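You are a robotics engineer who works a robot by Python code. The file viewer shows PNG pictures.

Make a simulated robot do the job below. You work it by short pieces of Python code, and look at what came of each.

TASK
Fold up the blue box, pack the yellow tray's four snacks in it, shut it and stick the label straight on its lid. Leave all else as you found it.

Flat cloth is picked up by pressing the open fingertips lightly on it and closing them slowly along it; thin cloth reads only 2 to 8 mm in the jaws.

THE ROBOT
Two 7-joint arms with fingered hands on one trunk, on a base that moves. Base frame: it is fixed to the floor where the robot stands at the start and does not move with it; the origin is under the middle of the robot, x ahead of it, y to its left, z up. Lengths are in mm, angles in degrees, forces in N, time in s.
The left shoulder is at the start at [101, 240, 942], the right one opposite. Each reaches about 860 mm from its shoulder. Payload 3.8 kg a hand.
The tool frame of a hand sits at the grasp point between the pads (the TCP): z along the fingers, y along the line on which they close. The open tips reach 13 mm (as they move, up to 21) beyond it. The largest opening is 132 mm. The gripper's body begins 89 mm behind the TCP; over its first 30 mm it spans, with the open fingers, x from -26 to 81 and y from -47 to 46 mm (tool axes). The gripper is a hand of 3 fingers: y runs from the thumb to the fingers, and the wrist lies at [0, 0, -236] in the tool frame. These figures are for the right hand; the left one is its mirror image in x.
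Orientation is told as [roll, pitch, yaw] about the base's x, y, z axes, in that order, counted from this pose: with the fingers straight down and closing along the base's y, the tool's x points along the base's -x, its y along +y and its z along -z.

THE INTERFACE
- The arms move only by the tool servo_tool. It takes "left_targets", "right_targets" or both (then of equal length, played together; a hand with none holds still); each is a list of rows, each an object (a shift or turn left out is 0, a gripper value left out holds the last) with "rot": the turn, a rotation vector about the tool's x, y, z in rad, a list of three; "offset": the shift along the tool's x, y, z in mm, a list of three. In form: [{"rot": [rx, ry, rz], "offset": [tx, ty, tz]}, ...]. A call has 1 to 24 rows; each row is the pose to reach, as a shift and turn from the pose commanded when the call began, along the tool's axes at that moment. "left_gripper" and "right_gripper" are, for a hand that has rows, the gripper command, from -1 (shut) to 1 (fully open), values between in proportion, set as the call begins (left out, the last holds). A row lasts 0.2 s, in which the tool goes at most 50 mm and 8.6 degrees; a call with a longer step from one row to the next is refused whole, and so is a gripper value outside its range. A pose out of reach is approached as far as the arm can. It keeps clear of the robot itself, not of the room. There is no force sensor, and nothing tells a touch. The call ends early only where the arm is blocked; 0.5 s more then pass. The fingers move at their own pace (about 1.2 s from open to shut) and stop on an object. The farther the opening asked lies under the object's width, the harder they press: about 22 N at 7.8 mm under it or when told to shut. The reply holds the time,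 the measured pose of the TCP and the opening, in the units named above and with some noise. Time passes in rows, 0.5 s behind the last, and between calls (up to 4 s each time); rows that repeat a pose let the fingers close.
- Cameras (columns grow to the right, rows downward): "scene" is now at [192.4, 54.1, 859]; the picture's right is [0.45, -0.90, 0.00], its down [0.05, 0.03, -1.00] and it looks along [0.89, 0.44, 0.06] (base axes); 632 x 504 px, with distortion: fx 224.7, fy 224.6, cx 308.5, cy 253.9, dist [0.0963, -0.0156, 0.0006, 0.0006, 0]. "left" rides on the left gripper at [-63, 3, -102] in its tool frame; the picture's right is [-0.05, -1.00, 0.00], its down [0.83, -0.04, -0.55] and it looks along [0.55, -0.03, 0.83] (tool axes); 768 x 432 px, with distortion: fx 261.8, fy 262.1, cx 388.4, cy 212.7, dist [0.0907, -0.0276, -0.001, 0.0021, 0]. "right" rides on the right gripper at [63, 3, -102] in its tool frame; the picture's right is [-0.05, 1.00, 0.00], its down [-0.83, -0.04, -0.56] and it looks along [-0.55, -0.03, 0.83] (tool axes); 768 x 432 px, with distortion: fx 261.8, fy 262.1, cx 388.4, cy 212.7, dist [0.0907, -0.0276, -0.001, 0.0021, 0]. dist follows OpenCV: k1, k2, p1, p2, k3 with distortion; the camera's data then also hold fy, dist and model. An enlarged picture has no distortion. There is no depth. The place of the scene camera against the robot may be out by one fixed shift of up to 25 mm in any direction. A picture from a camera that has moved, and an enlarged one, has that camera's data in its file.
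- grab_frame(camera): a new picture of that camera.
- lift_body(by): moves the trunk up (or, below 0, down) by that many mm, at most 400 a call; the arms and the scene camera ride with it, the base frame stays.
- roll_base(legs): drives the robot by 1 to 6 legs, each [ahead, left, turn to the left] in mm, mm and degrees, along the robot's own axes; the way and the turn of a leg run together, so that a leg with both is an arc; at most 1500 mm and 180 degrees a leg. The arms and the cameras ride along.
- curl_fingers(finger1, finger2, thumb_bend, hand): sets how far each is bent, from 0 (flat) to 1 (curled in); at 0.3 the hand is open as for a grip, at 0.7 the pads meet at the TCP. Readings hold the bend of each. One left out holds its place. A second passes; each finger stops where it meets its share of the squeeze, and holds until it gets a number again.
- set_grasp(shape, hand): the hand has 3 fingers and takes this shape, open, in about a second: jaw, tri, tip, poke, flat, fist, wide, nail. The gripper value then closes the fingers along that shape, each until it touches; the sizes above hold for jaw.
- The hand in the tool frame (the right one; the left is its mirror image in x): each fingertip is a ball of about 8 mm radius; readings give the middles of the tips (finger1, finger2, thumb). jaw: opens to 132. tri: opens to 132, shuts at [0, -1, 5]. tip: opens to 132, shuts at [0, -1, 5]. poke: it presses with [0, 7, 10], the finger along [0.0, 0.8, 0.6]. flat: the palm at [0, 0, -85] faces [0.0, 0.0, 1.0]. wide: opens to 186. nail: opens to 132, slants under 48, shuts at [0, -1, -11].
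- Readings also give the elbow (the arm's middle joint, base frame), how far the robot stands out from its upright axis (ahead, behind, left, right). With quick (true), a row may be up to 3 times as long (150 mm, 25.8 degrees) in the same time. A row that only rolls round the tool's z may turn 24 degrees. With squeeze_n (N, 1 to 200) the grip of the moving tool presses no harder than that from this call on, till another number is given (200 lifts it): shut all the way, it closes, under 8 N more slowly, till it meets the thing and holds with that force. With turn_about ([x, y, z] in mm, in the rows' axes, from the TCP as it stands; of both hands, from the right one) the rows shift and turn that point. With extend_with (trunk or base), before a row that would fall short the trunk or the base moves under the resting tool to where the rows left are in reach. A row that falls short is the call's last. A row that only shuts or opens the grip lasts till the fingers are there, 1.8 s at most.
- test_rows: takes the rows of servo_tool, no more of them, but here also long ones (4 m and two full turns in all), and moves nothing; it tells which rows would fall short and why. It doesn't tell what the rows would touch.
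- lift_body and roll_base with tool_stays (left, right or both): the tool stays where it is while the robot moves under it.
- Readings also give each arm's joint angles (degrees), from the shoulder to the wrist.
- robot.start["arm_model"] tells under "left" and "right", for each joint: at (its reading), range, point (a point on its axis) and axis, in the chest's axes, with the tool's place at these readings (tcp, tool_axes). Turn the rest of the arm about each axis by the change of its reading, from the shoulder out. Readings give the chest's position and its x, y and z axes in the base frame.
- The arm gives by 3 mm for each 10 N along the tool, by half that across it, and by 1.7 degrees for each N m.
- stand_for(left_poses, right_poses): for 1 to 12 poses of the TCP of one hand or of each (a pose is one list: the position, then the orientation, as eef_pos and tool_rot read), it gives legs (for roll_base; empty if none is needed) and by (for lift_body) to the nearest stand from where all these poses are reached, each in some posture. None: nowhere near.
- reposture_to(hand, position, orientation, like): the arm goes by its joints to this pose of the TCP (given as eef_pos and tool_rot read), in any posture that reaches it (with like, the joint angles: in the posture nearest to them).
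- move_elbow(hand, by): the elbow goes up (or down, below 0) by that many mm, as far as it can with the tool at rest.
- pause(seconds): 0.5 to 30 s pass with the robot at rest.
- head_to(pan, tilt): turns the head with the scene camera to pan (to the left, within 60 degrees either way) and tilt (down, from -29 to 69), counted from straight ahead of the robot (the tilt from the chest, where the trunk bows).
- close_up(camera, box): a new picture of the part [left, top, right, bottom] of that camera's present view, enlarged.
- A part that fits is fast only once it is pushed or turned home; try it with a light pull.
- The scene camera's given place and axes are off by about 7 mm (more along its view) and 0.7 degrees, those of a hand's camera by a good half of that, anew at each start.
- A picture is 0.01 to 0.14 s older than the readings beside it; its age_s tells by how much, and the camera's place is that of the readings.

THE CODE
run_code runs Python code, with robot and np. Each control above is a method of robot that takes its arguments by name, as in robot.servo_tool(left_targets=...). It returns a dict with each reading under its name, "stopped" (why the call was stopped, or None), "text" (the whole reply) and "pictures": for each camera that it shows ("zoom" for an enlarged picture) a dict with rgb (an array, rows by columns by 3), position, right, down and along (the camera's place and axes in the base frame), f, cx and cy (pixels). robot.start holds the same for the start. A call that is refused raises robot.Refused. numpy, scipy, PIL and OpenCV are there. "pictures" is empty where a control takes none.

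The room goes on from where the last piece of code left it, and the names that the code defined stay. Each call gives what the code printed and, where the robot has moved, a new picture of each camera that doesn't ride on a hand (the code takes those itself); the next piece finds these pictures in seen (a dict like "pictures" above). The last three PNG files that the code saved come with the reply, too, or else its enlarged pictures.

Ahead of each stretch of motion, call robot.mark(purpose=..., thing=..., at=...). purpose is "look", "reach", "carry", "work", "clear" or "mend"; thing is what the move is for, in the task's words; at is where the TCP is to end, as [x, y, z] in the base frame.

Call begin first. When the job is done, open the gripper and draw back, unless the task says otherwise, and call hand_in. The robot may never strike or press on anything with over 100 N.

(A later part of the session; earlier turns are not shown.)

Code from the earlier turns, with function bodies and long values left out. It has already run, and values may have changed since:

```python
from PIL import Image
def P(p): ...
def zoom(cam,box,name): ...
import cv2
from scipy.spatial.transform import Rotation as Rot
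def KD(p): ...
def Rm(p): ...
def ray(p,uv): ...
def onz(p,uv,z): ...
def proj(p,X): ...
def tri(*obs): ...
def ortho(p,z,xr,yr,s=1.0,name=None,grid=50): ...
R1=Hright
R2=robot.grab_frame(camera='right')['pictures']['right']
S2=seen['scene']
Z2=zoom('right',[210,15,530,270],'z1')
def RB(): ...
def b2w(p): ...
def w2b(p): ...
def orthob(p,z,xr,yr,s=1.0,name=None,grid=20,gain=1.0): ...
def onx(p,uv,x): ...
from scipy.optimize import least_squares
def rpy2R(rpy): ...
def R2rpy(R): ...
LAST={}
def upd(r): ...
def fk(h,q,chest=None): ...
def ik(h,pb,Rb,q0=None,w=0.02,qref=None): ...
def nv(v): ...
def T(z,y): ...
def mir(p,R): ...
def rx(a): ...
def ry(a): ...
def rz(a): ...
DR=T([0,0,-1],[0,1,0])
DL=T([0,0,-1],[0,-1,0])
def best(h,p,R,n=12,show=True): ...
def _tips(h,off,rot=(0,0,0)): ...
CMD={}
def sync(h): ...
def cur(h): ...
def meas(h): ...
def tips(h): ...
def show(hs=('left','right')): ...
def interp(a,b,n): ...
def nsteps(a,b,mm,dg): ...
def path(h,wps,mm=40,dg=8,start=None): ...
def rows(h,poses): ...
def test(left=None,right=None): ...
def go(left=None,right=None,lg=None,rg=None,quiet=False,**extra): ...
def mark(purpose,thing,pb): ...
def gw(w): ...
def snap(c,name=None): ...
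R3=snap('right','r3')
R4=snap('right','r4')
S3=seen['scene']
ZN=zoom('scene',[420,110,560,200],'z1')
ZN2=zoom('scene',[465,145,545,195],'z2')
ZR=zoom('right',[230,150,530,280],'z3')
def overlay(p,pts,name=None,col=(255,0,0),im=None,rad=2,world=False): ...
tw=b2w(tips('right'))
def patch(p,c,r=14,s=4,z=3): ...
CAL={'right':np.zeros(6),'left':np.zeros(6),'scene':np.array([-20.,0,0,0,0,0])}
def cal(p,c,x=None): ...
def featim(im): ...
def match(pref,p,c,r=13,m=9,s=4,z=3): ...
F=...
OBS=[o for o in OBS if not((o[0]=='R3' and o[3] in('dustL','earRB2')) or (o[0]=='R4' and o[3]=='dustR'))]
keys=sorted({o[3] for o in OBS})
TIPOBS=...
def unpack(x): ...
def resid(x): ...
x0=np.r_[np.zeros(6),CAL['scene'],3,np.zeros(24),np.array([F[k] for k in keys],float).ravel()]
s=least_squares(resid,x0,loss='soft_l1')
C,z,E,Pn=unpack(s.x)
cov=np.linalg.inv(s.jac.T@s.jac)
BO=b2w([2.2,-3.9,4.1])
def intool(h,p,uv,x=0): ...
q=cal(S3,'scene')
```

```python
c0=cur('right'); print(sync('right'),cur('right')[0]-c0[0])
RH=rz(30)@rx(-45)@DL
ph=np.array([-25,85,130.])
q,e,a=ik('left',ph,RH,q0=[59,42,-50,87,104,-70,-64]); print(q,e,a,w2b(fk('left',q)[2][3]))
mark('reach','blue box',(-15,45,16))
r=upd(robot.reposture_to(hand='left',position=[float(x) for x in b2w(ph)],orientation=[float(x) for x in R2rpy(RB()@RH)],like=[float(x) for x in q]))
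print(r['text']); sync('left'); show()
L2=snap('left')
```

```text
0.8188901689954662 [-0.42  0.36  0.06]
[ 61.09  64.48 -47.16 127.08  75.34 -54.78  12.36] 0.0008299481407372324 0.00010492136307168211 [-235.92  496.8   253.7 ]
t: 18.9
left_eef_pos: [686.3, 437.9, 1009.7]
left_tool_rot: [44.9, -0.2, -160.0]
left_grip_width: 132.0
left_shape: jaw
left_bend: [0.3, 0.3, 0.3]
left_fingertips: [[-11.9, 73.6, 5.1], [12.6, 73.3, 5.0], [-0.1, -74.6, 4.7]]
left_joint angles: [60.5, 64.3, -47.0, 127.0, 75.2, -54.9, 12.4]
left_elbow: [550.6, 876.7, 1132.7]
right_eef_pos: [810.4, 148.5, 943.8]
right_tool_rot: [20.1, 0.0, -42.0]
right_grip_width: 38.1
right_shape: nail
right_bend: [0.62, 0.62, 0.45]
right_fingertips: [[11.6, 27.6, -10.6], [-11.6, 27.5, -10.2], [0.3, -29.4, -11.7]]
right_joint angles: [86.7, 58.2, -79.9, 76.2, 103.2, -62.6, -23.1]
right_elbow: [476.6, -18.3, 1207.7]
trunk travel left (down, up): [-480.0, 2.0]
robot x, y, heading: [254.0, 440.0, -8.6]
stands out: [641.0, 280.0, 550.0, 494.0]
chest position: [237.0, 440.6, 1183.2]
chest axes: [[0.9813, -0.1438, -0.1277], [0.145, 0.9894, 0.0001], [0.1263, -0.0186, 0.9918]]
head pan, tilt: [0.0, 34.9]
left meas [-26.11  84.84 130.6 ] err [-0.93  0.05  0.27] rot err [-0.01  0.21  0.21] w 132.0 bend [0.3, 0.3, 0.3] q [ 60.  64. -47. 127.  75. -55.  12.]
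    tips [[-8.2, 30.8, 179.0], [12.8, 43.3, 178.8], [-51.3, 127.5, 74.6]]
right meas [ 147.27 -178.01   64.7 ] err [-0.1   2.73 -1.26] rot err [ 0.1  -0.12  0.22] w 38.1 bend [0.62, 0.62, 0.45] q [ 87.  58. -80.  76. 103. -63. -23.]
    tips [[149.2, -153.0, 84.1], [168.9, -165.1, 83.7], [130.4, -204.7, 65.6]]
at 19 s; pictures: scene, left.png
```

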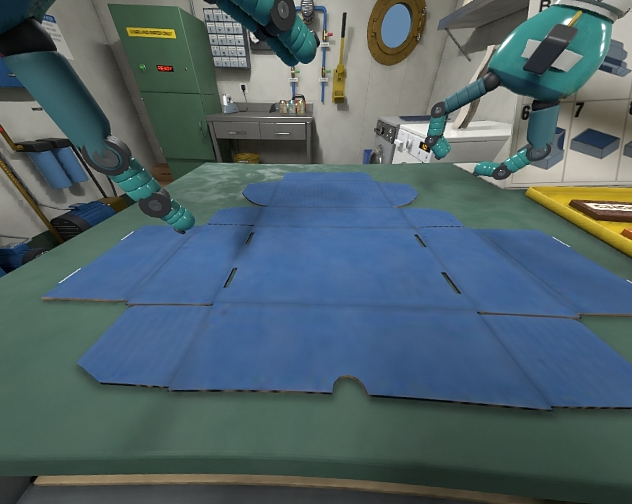

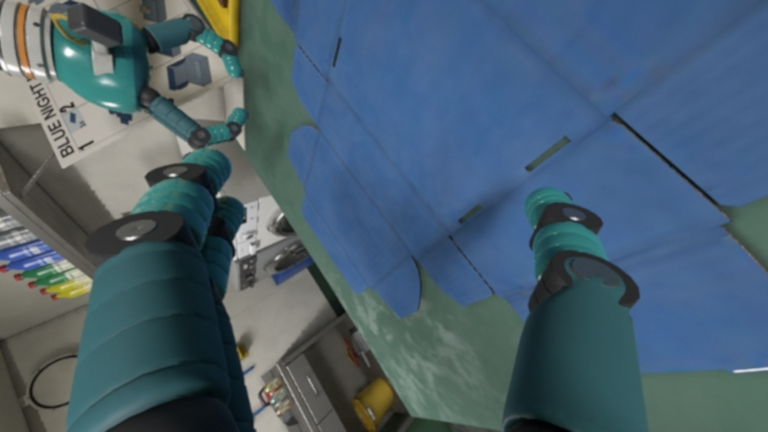

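```python
stL2=dict(LAST); twL=b2w(tips('left')); twR=b2w(tips('right'))
ZL2=zoom('left',[480,120,680,300],'z2'); ZL3=zoom('left',[130,80,330,260],'z3')
Rn=rz(-30)@rx(4.5)@DR; d=np.array([0.5,0.866,0]); edge=np.array([192,-157.5,0])
TH=np.array([0.3,-29.4,-11.7])
def nailpose(e,d,R,gap,z,th=TH):
    p=e-d*gap-R@th; p[2]=z; return p
pR=nailpose(edge,d,Rn,19,9); print(pR)
pl=path('left',[((-15,50,45),RH,20),((-15,45,23),RH,11)])
pr=path('right',[(pR,Rn,12)])
print(len(pl),len(pr)); 
if test(pl,pr):
    mark('reach','blue box',pR)
    go(pl,pr,lg=-1)
    R5=snap('right'); print(LAST['left_fingertips'],LAST['right_fingertips'])
```

```text
[ 197.87 -147.93    9.  ]
8 7
TEST: every row is in reach
MSG ["left joints allow a turn about the tool's z of: [330.0, -210.0]", "right joints allow a turn about the tool's z of: [210.0, -130.0]"]
left meas [-14.53  47.    25.8 ] err [0.47 2.   2.8 ] rot err [0.4  0.11 0.1 ] w 41.7 bend [0.51, 0.51, 0.64] q [ 54.  52. -56. 120.  58. -50.  13.]
    tips [[-9.6, 13.9, 49.4], [12.0, 25.9, 49.9], [-18.9, 55.6, 14.6]]
right meas [ 200.42 -148.12   10.1 ] err [ 2.55 -0.19  1.1 ] rot err [ 0.31 -0.06 -0.  ] w 38.1 bend [0.62, 0.62, 0.45] q [ 90.  26. -84.  26. 102. -78. -41.]
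    tips [[203.7, -119.3, 23.0], [223.8, -130.9, 22.5], [185.0, -174.2, 19.3]]
[[-12.3, 38.7, 5.0], [12.4, 39.4, 5.0], [0.5, -14.7, 1.2]] [[11.6, 27.6, -10.6], [-11.6, 27.5, -10.2], [0.3, -29.4, -11.7]]
at 22 s; pictures: scene, z2.png, z3.png, right.png
```

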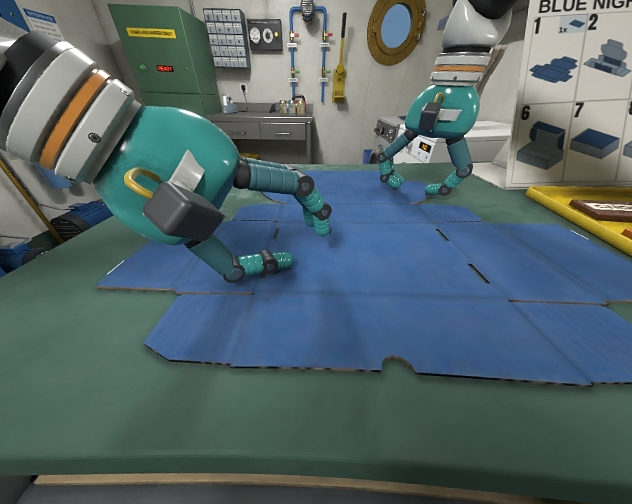

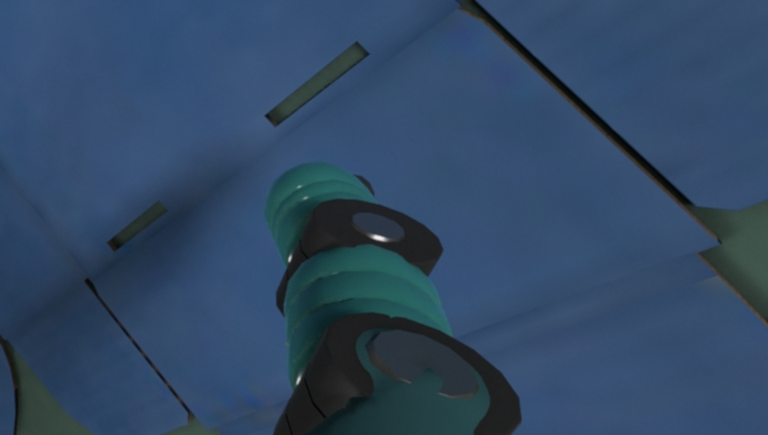

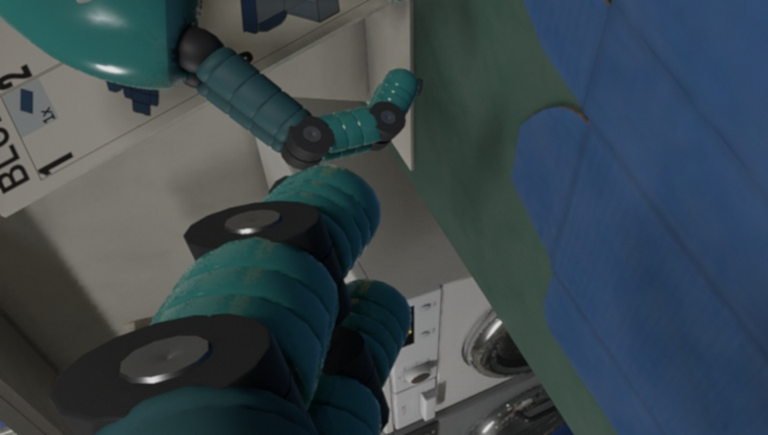

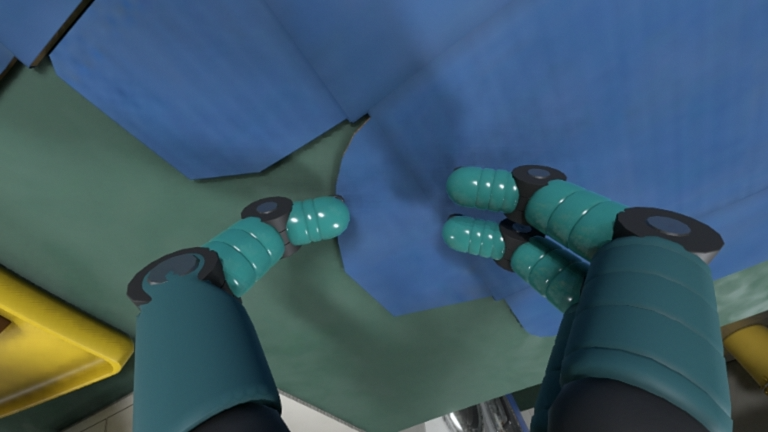

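```python
S4=seen['scene']
def Hm(R=np.eye(3),t=(0,0,0)): M=np.eye(4); M[:3,:3]=R; M[:3,3]=t; return M
def child(par,org,out,ang):
    # child frame: x outward from the hinge, y along the hinge, z = inner face normal
    a=np.degrees(np.arctan2(out[1],out[0]))
    return par@Hm(rz(a),(*org,0))@Hm(ry(-ang))
A0=dict(front=0,back=0,lid=0,tuck=0,dR=0,dL=0,eFR=0,eFL=0,eBR=0,eBL=0,sR=0,sL=0,r1R=0,r2R=0,r1L=0,r2L=0)
ANG=dict(A0)
EAR=[(0,3),(68,4),(70,7),(70,55),(46,68),(0,71)]
DUST=[(0,3),(15,6),(29,15),(45,33),(63,64),(63,118),(3,139),(0,139)]
def model(A=None,base=None):
    A={**ANG,**(A or {})}; B=Hm(t=(0,0,1.5)) if base is None else base; Pn={}
    rect=lambda l,w:[(0,-w),(l,-w),(l,w),(0,w)]
    Pn['base']=(B,[(-73.5,-115),(73.5,-115),(73.5,115),(-73.5,115)])
    for i,(a,b) in enumerate([(1,1),(1,-1),(-1,1),(-1,-1)]): Pn['slot%d'%i]=(B,[(a*24.5,b*107.5),(a*54.5,b*107.5),(a*54.5,b*112.3),(a*24.5,b*112.3)])
    Fw=child(B,(-73.5,0),(-1,0),A['front']); Bw=child(B,(73.5,0),(1,0),A['back'])
    Pn['front']=(Fw,rect(71.5,113)); Pn['back']=(Bw,rect(71.5,113))
    for nm,W,sg in[('eFR',Fw,1),('eFL',Fw,-1),('eBR',Bw,-1),('eBL',Bw,1)]:
        Pn[nm]=(child(W,(0,sg*113),(0,sg),A[nm]),[(s,-sg*h) for s,h in EAR])
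    Ld=child(Bw,(71.5,0),(1,0),A['lid']); Pn['lid']=(Ld,rect(145.5,104))
    Pn['tuck']=(child(Ld,(145.5,0),(1,0),A['tuck']),[(0,-100),(50,-100),(62,-94),(66.5,-82),(66.5,82),(62,94),(50,100),(0,100)])
    for nm,sg in[('dR',-1),('dL',1)]: Pn[nm]=(child(Ld,(0,sg*104),(0,sg),A[nm]),[(s,-sg*h) for s,h in DUST])
    for k,sg in[('R',-1),('L',1)]:
        O=child(B,(0,sg*115),(0,sg),A['s'+k]); Pn['s'+k]=(O,rect(72,76))
        Q=child(O,(72,0),(1,0),A['r1'+k]); Pn['r1'+k]=(Q,rect(6.5,72.5))
        I=child(Q,(6.5,0),(1,0),A['r2'+k]); Pn['r2'+k]=(I,[(0,-72.5),(70,-69.5),(70,-52),(73,-51),(73,-28),(70,-27),(70,27),(73,28),(73,51),(70,52),(70,69.5),(0,72.5)])
    return Pn
def poly(Pn,k,dz=0): M,pl=Pn[k]; return np.array([M[:3,:3]@[x,y,dz]+M[:3,3] for x,y in pl])
def draw(p,c,A=None,name=None,only=None,sc=1,base=None,gain=1.0,dz=0):
    q=cal(p,c); Pn=model(A,base); im=cv2.resize(np.clip(p['rgb']*float(gain),0,255).astype(np.uint8),None,fx=sc,fy=sc,interpolation=cv2.INTER_CUBIC)
    for k in (only or Pn):
        V=poly(Pn,k,dz); V=np.vstack([V,V[:1]])
        X=np.vstack([np.linspace(a,b,8) for a,b in zip(V[:-1],V[1:])]); U=(proj(q,b2w(X))+0.5)*sc-0.5
        for a,b in zip(U[:-1],U[1:]):
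            if abs(a).max()<4000 and abs(b).max()<4000: cv2.line(im,tuple((a*16).astype(int).tolist()),tuple((b*16).astype(int).tolist()),(255,255,0),1,cv2.LINE_AA,4)
    if name: Image.fromarray(im).save(name+'.png')
    return im
# left camera calibration from L2 (blank at its first place)
def fitcam(c,items,prior=(3,3,4,.4,.4,.4)):
    def f(x): return np.r_[np.concatenate([(proj(cal(p,c,x),X)[0]-uv)/sg for p,X,uv,sg in items]),x/np.array(prior)]
    s=least_squares(f,CAL[c],loss='soft_l1'); print(c,s.x,np.round(s.fun,1)); return s.x
it=[(ZL2,b2w([-54.5,110,3]),(362,48),2),(ZL2,b2w([-24.5,110,3]),(271,120),2),(ZL2,b2w([24.5,110,3]),(163,205),2),(ZL2,b2w([54.5,110,3]),(112,246),2),
    (ZL2,b2w([-76,187,3]),(719,243),3),(ZL2,twL[2],(318,212),5),(ZL3,twL[0],(327,214),5),(ZL3,twL[1],(368,320),5),(ZL3,twR[0],(399,87),2.5),(L2,b2w([39.5,-110,3]),(337,52),1),(L2,b2w([-76,115,3]),(612,117),1.5)]
CAL['left']=fitcam('left',it)
draw(L2,'left',name='left',dz=1.5)
orthob(cal(S4,'scene'),3,(-180,400),(-380,300),1.6,'o1',gain=1.3);
orthob(cal(R5,'right'),3,(80,340),(-340,-40),3,'o2',gain=1.3);
```

```text
left [ 2.15 -1.24  1.14  0.37 -0.38 -0.4 ] [ 0.7  0.6  0.8  0.3 -0.1  0.7 -0.2  0.3 -1.  -1.1 -2.8 -2.  -0.3 -1.  -0.2  0.7  1.1 -0.2 -0.5  0.1  0.7 -0.2  0.7 -0.4  0.3  0.9 -1.  -1. ]
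at 22 s; pictures: left.png, o1.png, o2.png
```

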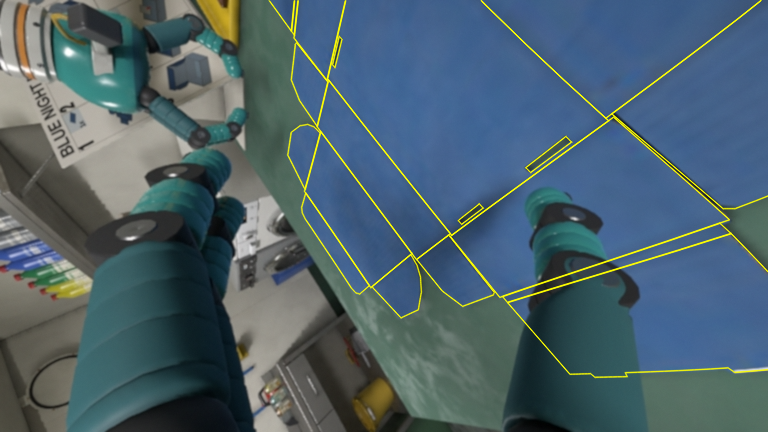

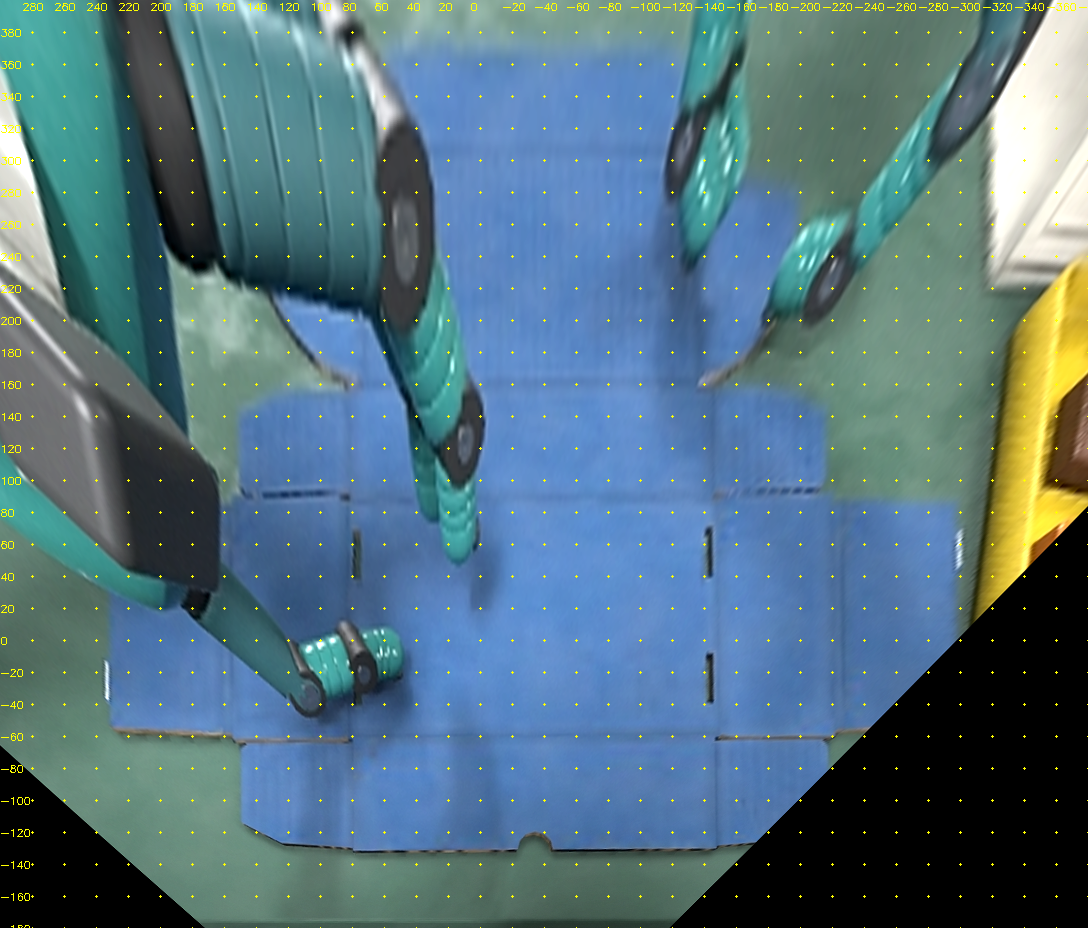

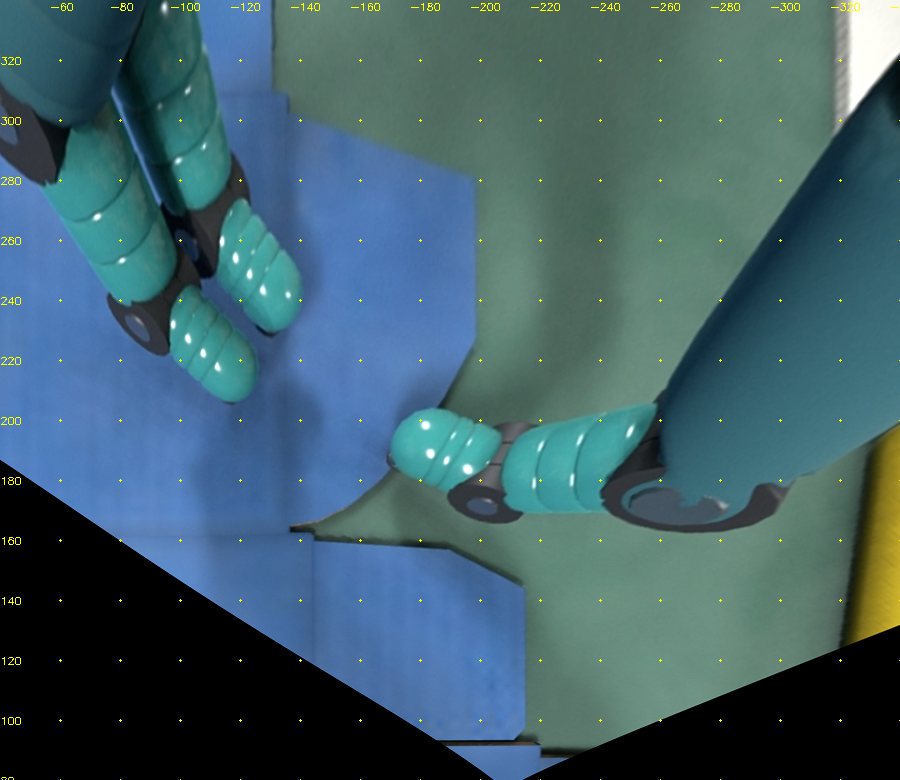

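```python
S5=snap('scene')
a=orthob(cal(R1,'right'),24,(-200,260),(-560,-240),1.5,gain=1.2)
b=orthob(cal(R2,'right'),24,(-200,260),(-560,-240),1.5,gain=1.2)
c=orthob(cal(S3,'scene'),24,(-200,260),(-560,-240),1.5,gain=1.2)
d_=orthob(cal(S5,'scene'),24,(-200,260),(-560,-240),1.5,gain=1.2)
Image.fromarray(np.hstack([a,b,c,d_])).save('o1.png')
orthob(cal(R2,'right'),0,(-220,460),(-360,400),1.3,'o2',grid=40,gain=1.3);
```

```text
at 23 s; pictures: scene.png, o1.png, o2.png
```

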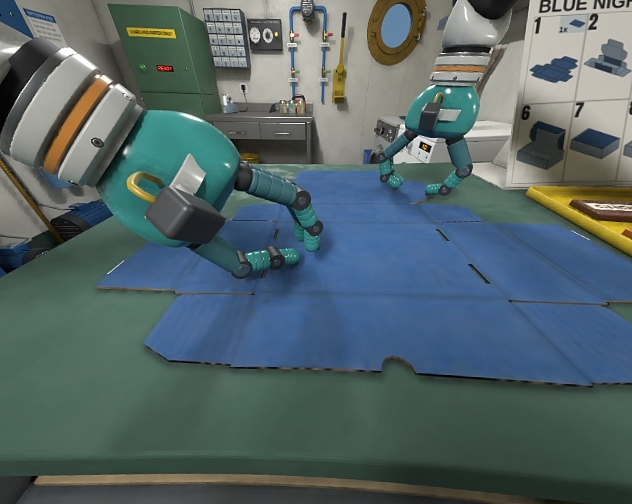

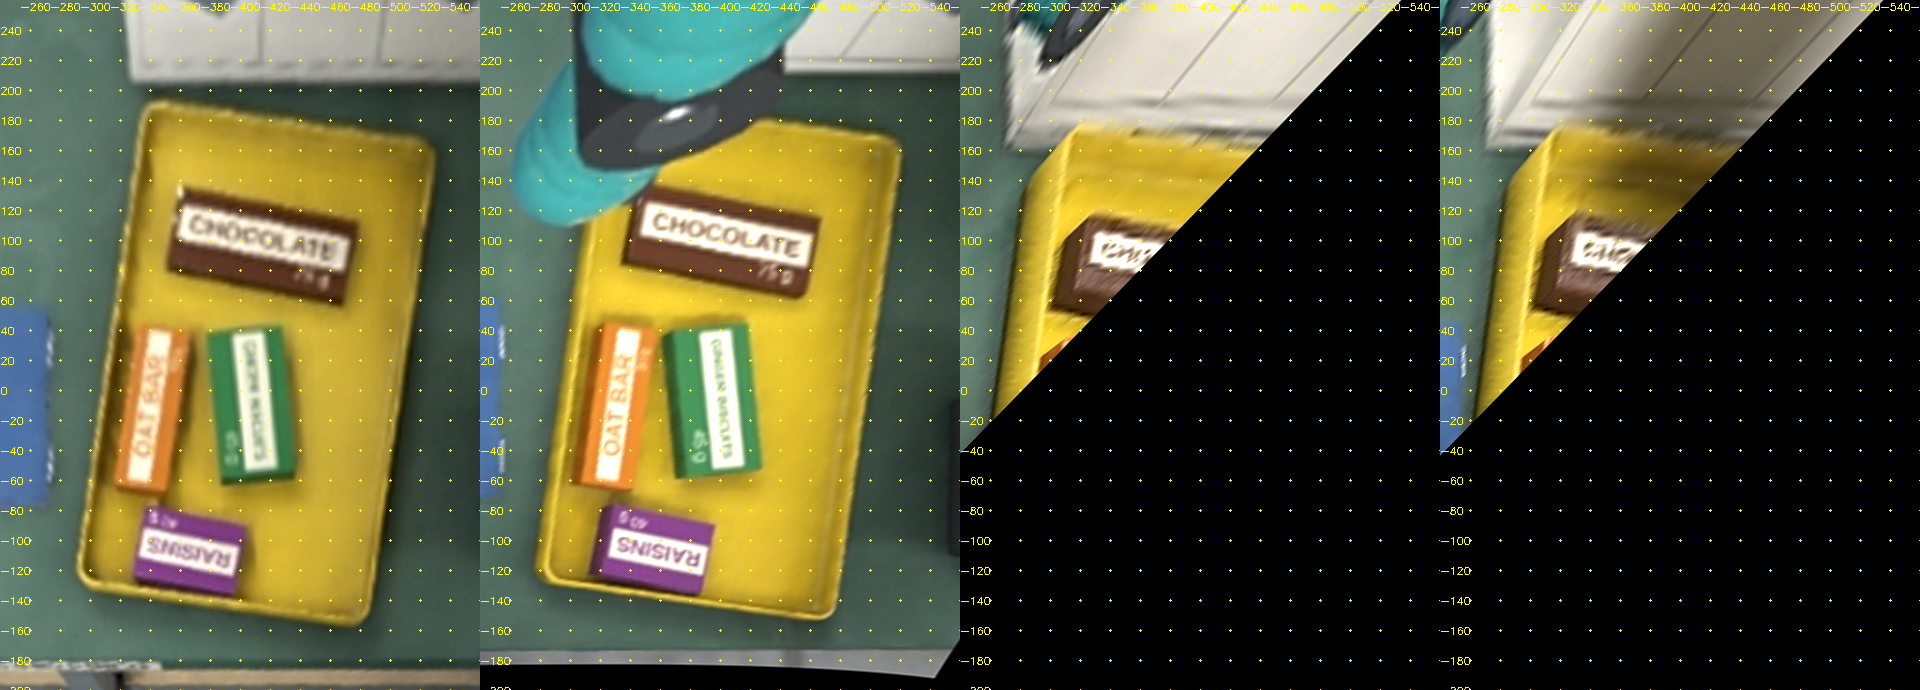

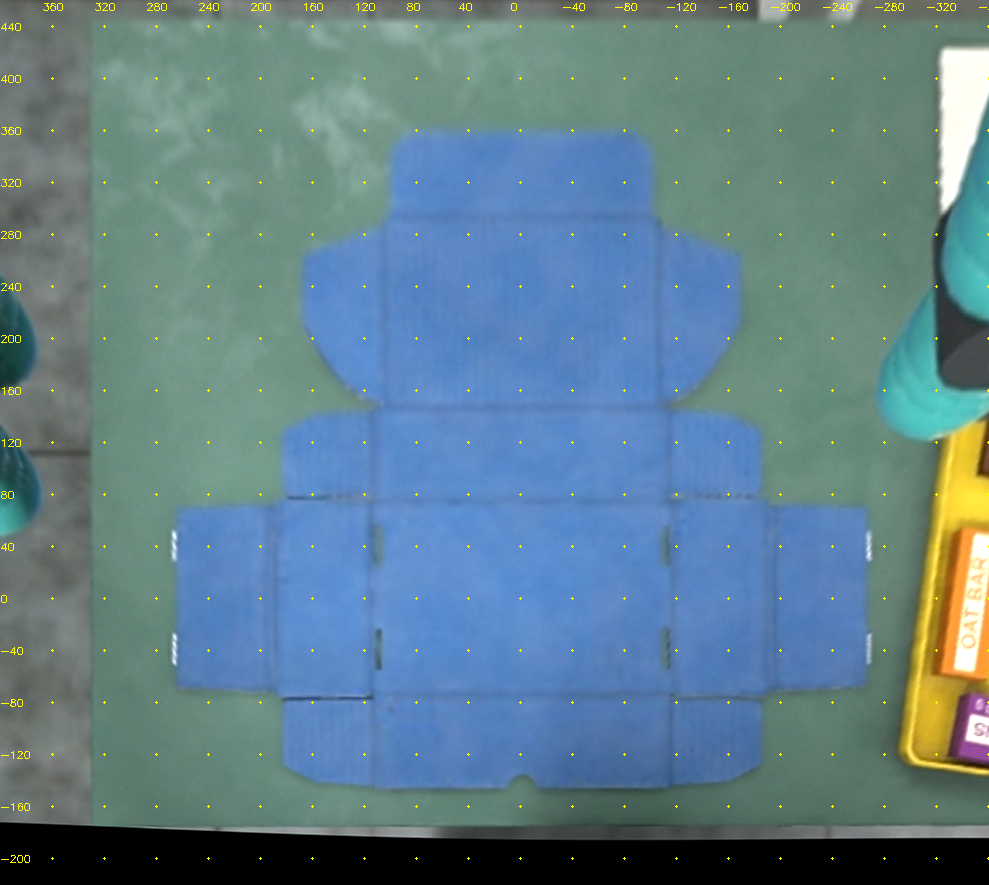

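```python
def go(left=None,right=None,lg=None,rg=None,quiet=False,**extra):
    n=max(len(x) for x in (left,right) if x); D={}
    for h,ps in(('left',left),('right',right)):
        if ps: D[h]=list(ps)+[ps[-1]]*(n-len(ps))
    k=int(np.ceil(n/24)); cuts=np.linspace(0,n,k+1).round().astype(int)
    for i,j in zip(cuts[:-1],cuts[1:]):
        kw=dict(extra)
        for h in D: kw[h+'_targets']=rows(h,D[h][i:j])
        if i==0:
            if lg is not None: kw['left_gripper']=float(lg)
            if rg is not None: kw['right_gripper']=float(rg)
        r=upd(robot.servo_tool(**kw))
        known=('t:','left_','right_','trunk travel','robot x','stands out','chest','head pan')
        ex=[l for l in r['text'].split('\n') if not l.startswith(known) and 'joints allow' not in l]
        if ex: print('MSG',ex)
        if r['stopped'] or any('short' in l or 'block' in l for l in ex):
            print('STOPPED',r['stopped'])
            for h in D: sync(h)
            show(list(D)); raise RuntimeError('stopped')
        for h in D: p,R=D[h][j-1]; CMD[h]=(b2w(p),RB()@R)
    if not quiet: show(list(D))
    return r
pl=path('left',[((-15,45,18),RH,5),((-75,107,18),RH,18)])
pR=nailpose(edge+[-45,30,0],d,Rn,22,9)
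pr=[cur('right')]+path('right',[(pR,Rn,12)])
if test(pl,pr):
    mark('mend','blue box',(-75,107,18))
    go(pl,pr)
    R5=snap('right'); print(LAST['left_fingertips'],LAST['right_fingertips'])
    S5=robot.grab_frame(camera='scene')['pictures']['scene']
    orthob(cal(S5,'scene'),3,(-220,340),(-300,340),1.6,'o1',gain=1.3);
    orthob(cal(R5,'right'),3,(20,280),(-260,40),3,'o2',gain=1.3);
```

```text
TEST: every row is in reach
left meas [-73.91 107.13  17.2 ] err [ 1.09  0.13 -0.8 ] rot err [ 0.04  0.14 -0.  ] w 0.0 bend [0.72, 0.72, 0.71] q [ 44.  66. -53. 132.  58. -45.  12.]
    tips [[-82.0, 96.3, 17.4], [-60.9, 108.3, 17.3], [-73.6, 106.4, 16.3]]
right meas [ 150.02 -120.41    7.5 ] err [-1.35  0.12 -1.5 ] rot err [ 0.31 -0.06 -0.  ] w 38.1 bend [0.62, 0.62, 0.45] q [ 91.  38. -87.  57. 100. -72. -22.]
    tips [[153.3, -91.6, 20.4], [173.4, -103.2, 19.9], [134.6, -146.5, 16.7]]
[[-12.4, 3.9, 3.6], [11.8, 4.0, 3.8], [-0.1, -0.1, 1.2]] [[11.6, 27.6, -10.6], [-11.6, 27.5, -10.2], [0.3, -29.4, -11.7]]
at 25 s; pictures: scene, right.png, o1.png, o2.png
```

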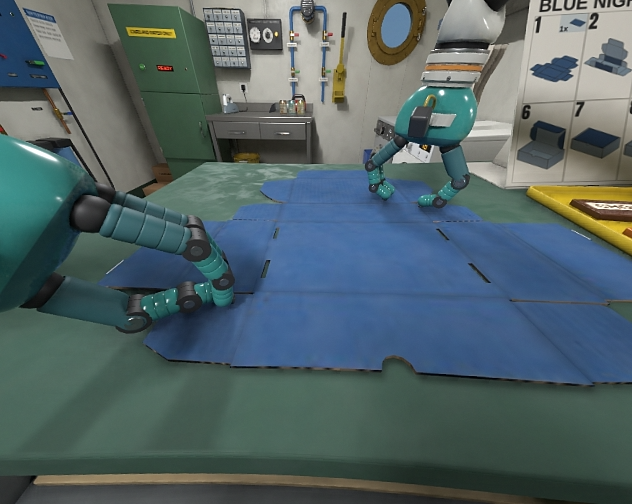

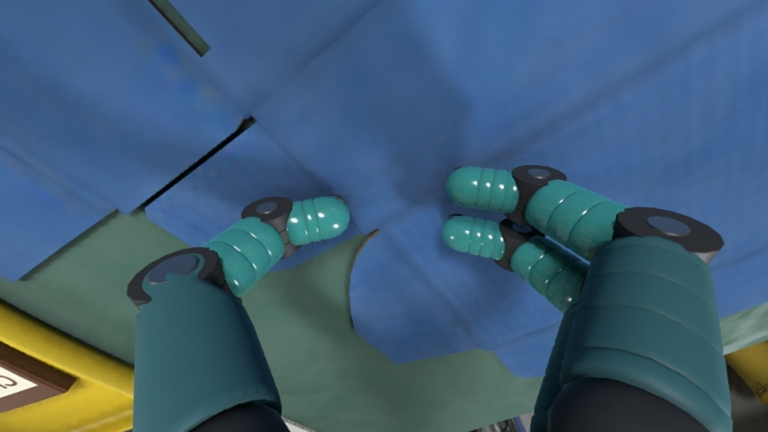

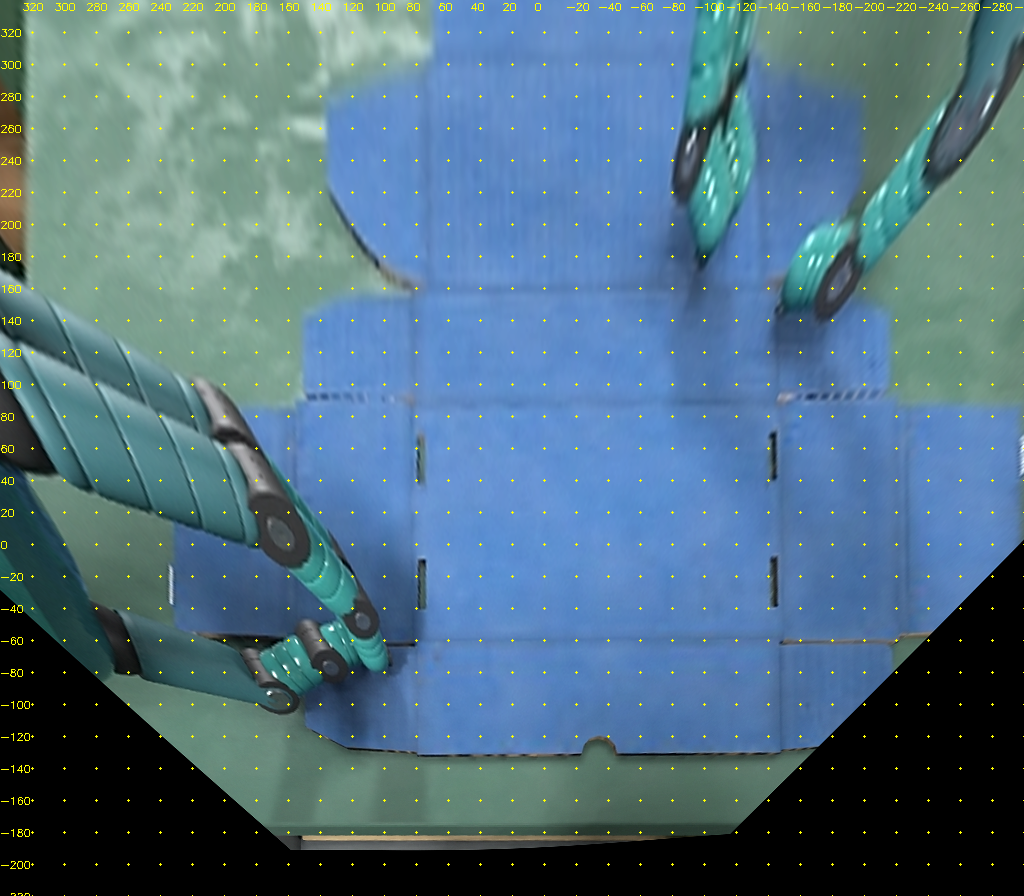

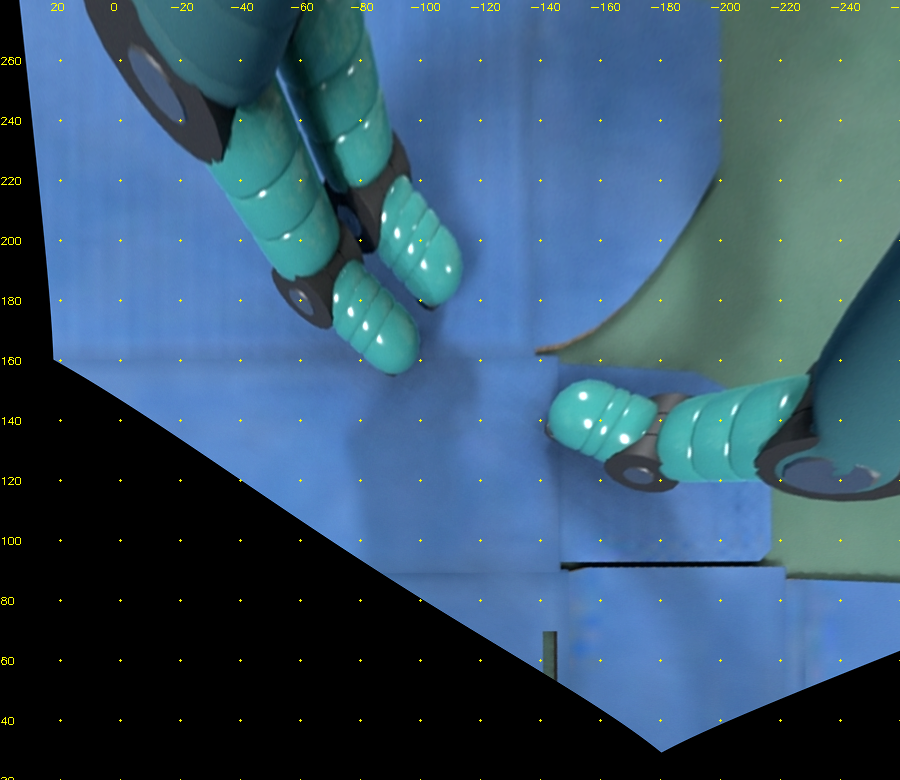

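```python
pl=path('left',[((0,8,18),RH,35),((0,8,8.5),RH,5)])
mark('mend','blue box',(0,8,8.5))
go(pl); print(LAST['left_fingertips'])
```

```text
left meas [ 1.38  9.42 11.7 ] err [1.38 1.42 3.2 ] rot err [ 0.01 -0.22  0.1 ] w 0.0 bend [0.72, 0.72, 0.72] q [ 55.  45. -57. 113.  55. -51.  13.]
    tips [[-6.7, -1.4, 11.9], [14.4, 10.6, 11.9], [2.4, 6.9, 12.7]]
[[-12.4, 3.9, 3.6], [11.8, 4.0, 3.8], [-0.4, 2.6, 1.2]]
at 27 s; pictures: scene
```

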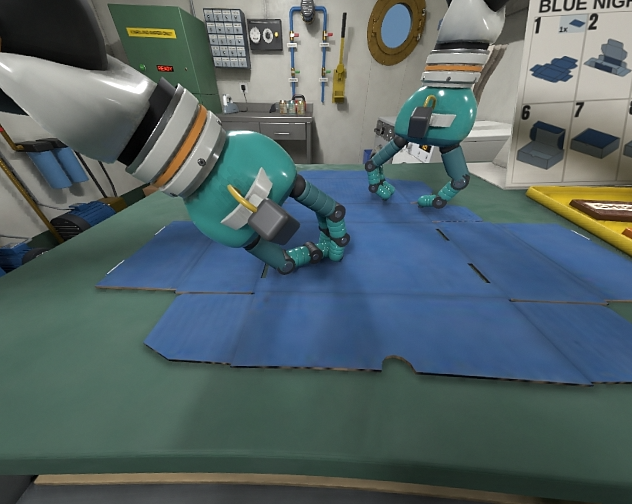

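```python
pl=path('left',[((-61,70,8.5),RH,15)])
mark('mend','blue box',(-61,70,8.5))
go(pl)
R5=snap('right'); print(LAST['left_fingertips'],LAST['right_fingertips'])
S5=robot.grab_frame(camera='scene')['pictures']['scene']
orthob(cal(S5,'scene'),3,(-220,340),(-300,340),1.6,'o1',gain=1.3);
orthob(cal(R5,'right'),3,(20,280),(-260,40),3,'o2',gain=1.3);
```

```text
left meas [-60.41  69.93  10.2 ] err [ 0.59 -0.07  1.7 ] rot err [ 0.01 -0.22  0.1 ] w 0.0 bend [0.72, 0.72, 0.71] q [ 46.  58. -54. 128.  53. -49.  15.]
    tips [[-67.5, 58.7, 10.0], [-46.7, 70.3, 10.3], [-59.4, 67.4, 11.2]]
[[-11.8, 4.2, 4.5], [12.0, 4.7, 4.6], [-0.4, 2.6, 1.2]] [[11.6, 27.6, -10.6], [-11.6, 27.5, -10.2], [0.3, -29.4, -11.7]]
at 29 s; pictures: scene, right.png, o1.png, o2.png
```

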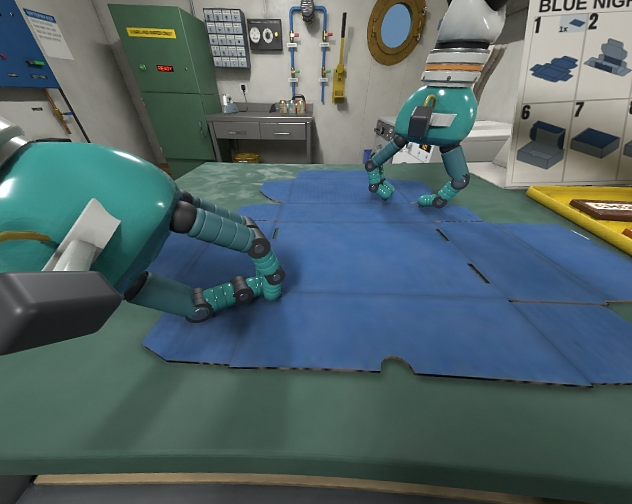

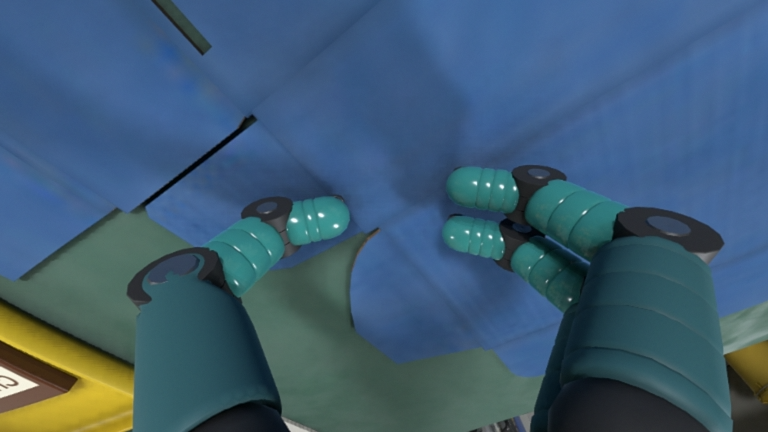

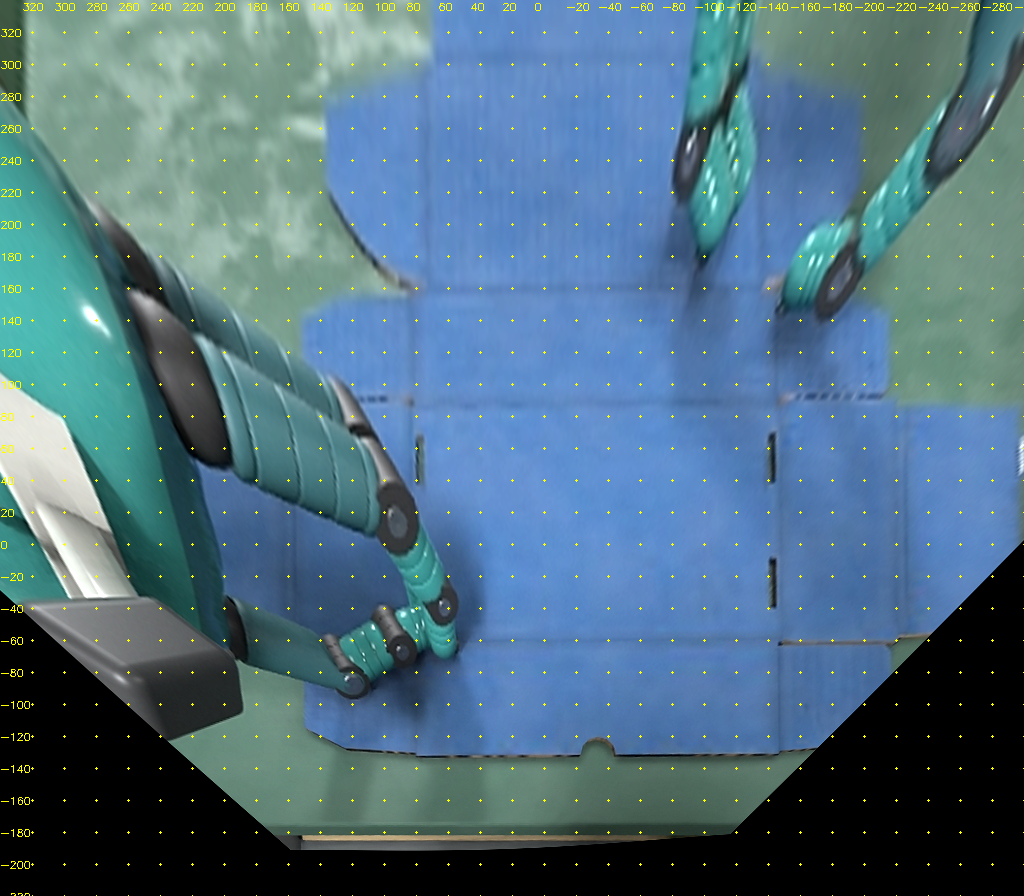

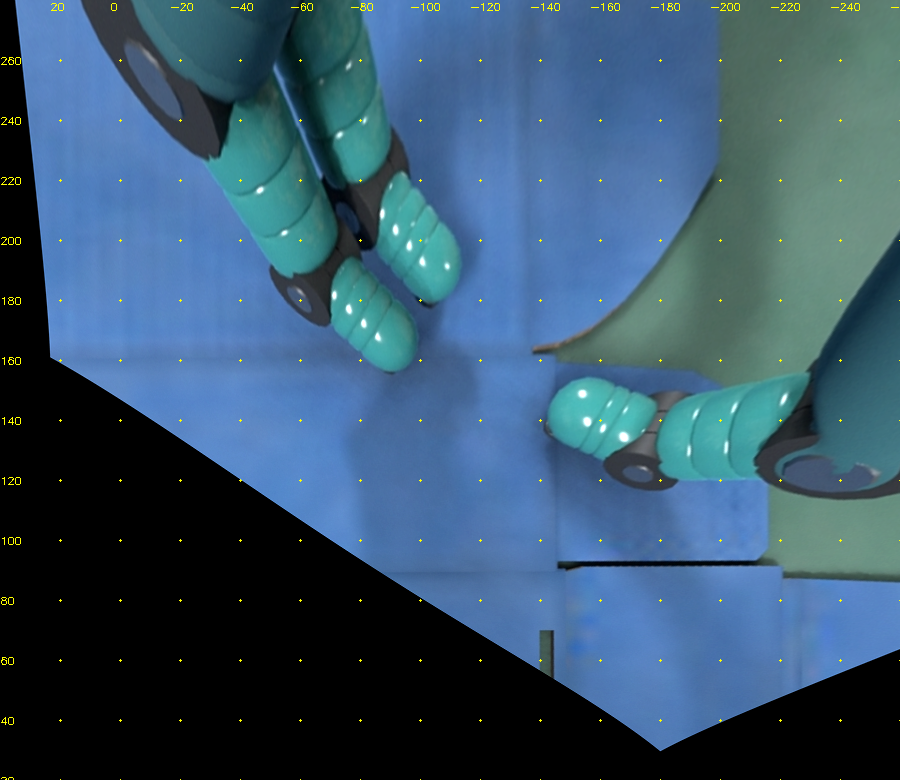

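```python
ZS=zoom('scene',[150,220,310,345],'z1')
L3=snap('left')
q=cal(ZS,'scene')
print(LAST['left_fingertips'])
```

```text
[[-11.8, 4.2, 4.5], [12.0, 4.7, 4.6], [-0.4, 2.6, 1.2]]
at 29 s; pictures: z1.png, left.png
```

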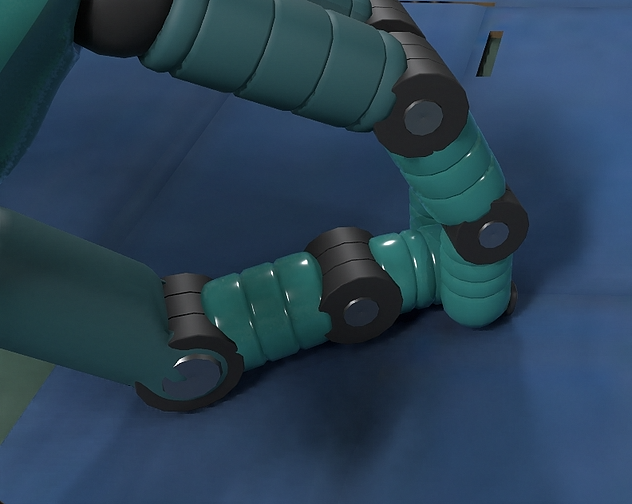

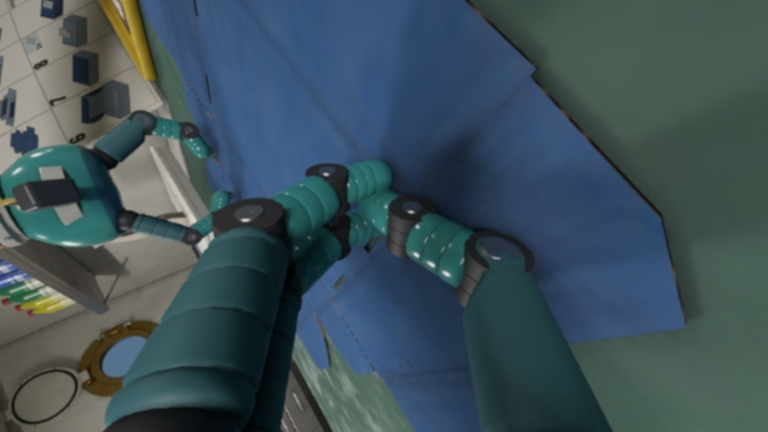

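```python
mark('mend','blue box',(0,8,6.5))
upd(robot.curl_fingers(thumb_bend=0.82,hand='left')); show(['left']); print(LAST['left_fingertips'])
pl=path('left',[((-50,59,16),RH,35),((-3,11,16),RH,35),((0,8,6.5),RH,5)])
go(pl); print(LAST['left_fingertips'])
ZS=zoom('scene',[230,190,390,315],'z1')
```

```text
left meas [-60.81  69.86  12.6 ] err [ 0.19 -0.14  4.1 ] rot err [0.48 0.16 0.1 ] w 0.0 bend [0.73, 0.73, 0.75] q [ 47.  58. -54. 128.  53. -50.  15.]
    tips [[-69.2, 60.7, 11.9], [-49.0, 72.7, 11.2], [-61.8, 71.1, 14.0]]
[[-11.9, 2.2, 3.1], [11.6, 1.5, 3.4], [-0.2, -0.1, -2.1]]
left meas [-0.27 10.14 14.6 ] err [-0.27  2.14  8.1 ] rot err [0.66 0.26 0.2 ] w 0.0 bend [0.73, 0.73, 0.71] q [ 56.  44. -57. 113.  55. -53.  13.]
    tips [[-8.6, 2.0, 14.3], [10.7, 13.8, 14.0], [-0.8, 12.4, 15.1]]
[[-11.3, 1.9, 2.2], [11.3, 1.3, 2.1], [0.7, -1.3, -1.9]]
at 31 s; pictures: scene, z1.png
```

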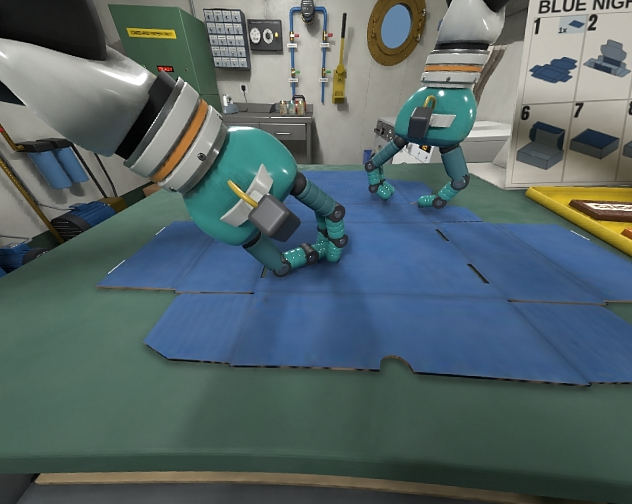

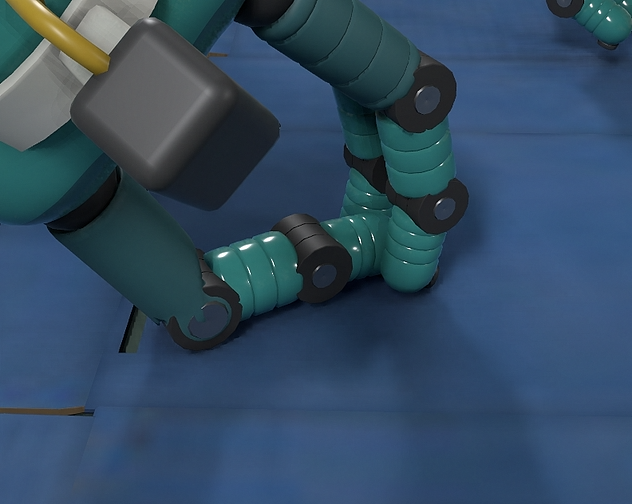

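```python
RH3=rz(-30)@ry(-25)@rx(-5)@DL
ft=np.array([[-12,28,5],[12,28,5],[0,-29,4.5]]); print(ft@RH3.T)
zc=3+8.3-(ft@RH3.T)[:,2].min(); print(zc)
pl=path('left',[((0,8,45),RH,35),((-15,5,35),RH3,35),((-15,5,zc+3),RH3,15),((-15,5,zc-4),RH3,7)])
if test(pl):
    mark('mend','blue box',(-15,5,zc-4))
    go(pl,lg=gw(40)); print(LAST['left_fingertips'])
    ZS=zoom('scene',[230,190,390,315],'z1')
```

```text
[[-22.65 -19.63  -7.37]
 [ -3.82 -30.51   2.77]
 [ 16.81  23.2   -6.35]]
18.673996208873625
TEST: every row is in reach
left meas [-13.2    4.05  21.4 ] err [ 1.8  -0.95  6.73] rot err [-0.09 -0.52 -0.11] w 40.4 bend [0.58, 0.58, 0.58] q [ 79.  40. -74. 112.  59. -69. -31.]
    tips [[-35.9, -15.5, 13.5], [-17.0, -26.5, 24.7], [4.1, 27.6, 15.7]]
[[-12.2, 28.0, 5.3], [12.3, 28.0, 4.6], [0.3, -29.5, 4.0]]
at 34 s; pictures: scene, z1.png
```

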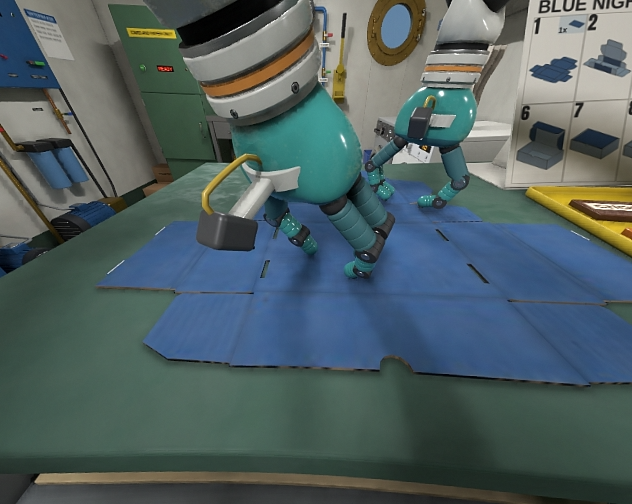

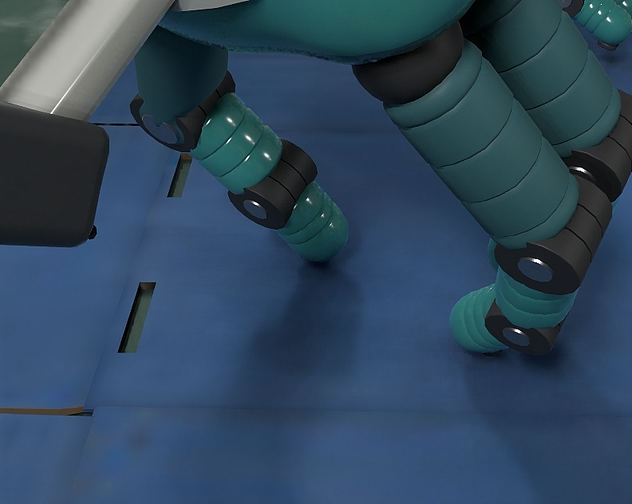

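```python
RH4=rz(-25)@ry(-22)@rx(-1.8)@DL
ft=np.array([[-11.9,73.6,5.1],[12.6,73.3,5],[0,-74.6,4.7]]); print(ft@RH4.T)
zc=3+8.3-(ft@RH4.T)[:,2].min(); print(zc)
c0=np.array([0,-15.])
pl=path('left',[((-12,2,34),RH3,20)])
pl+=interp(pl[-1],(np.array([*c0,zc+12]),RH4),7)
pl+=interp(pl[-1],(np.array([*c0,zc-3.5]),RH4),3)
if test(pl):
    mark('mend','blue box',(*c0,zc-3.5))
    go(pl,lg=1); print(LAST['left_fingertips'])
    ZS=zoom('scene',[200,170,470,340],'z1')
```

```text
[[-40.21 -62.59  -7.04]
 [-19.53 -71.91   2.22]
 [ 33.84  66.33  -6.53]]
18.340629640081396
TEST: every row is in reach
left meas [  0.29 -15.57  19.1 ] err [ 0.29 -0.57  4.26] rot err [ 0.04 -0.13 -0.16] w 131.7 bend [0.29, 0.3, 0.3] q [ 83.  33. -75. 104.  61. -75. -26.]
    tips [[-40.2, -77.8, 11.5], [-20.4, -87.4, 20.6], [35.3, 52.2, 13.5]]
[[-12.2, 73.4, 5.4], [11.6, 73.7, 5.3], [0.5, -76.4, 4.0]]
at 37 s; pictures: scene, z1.png
```

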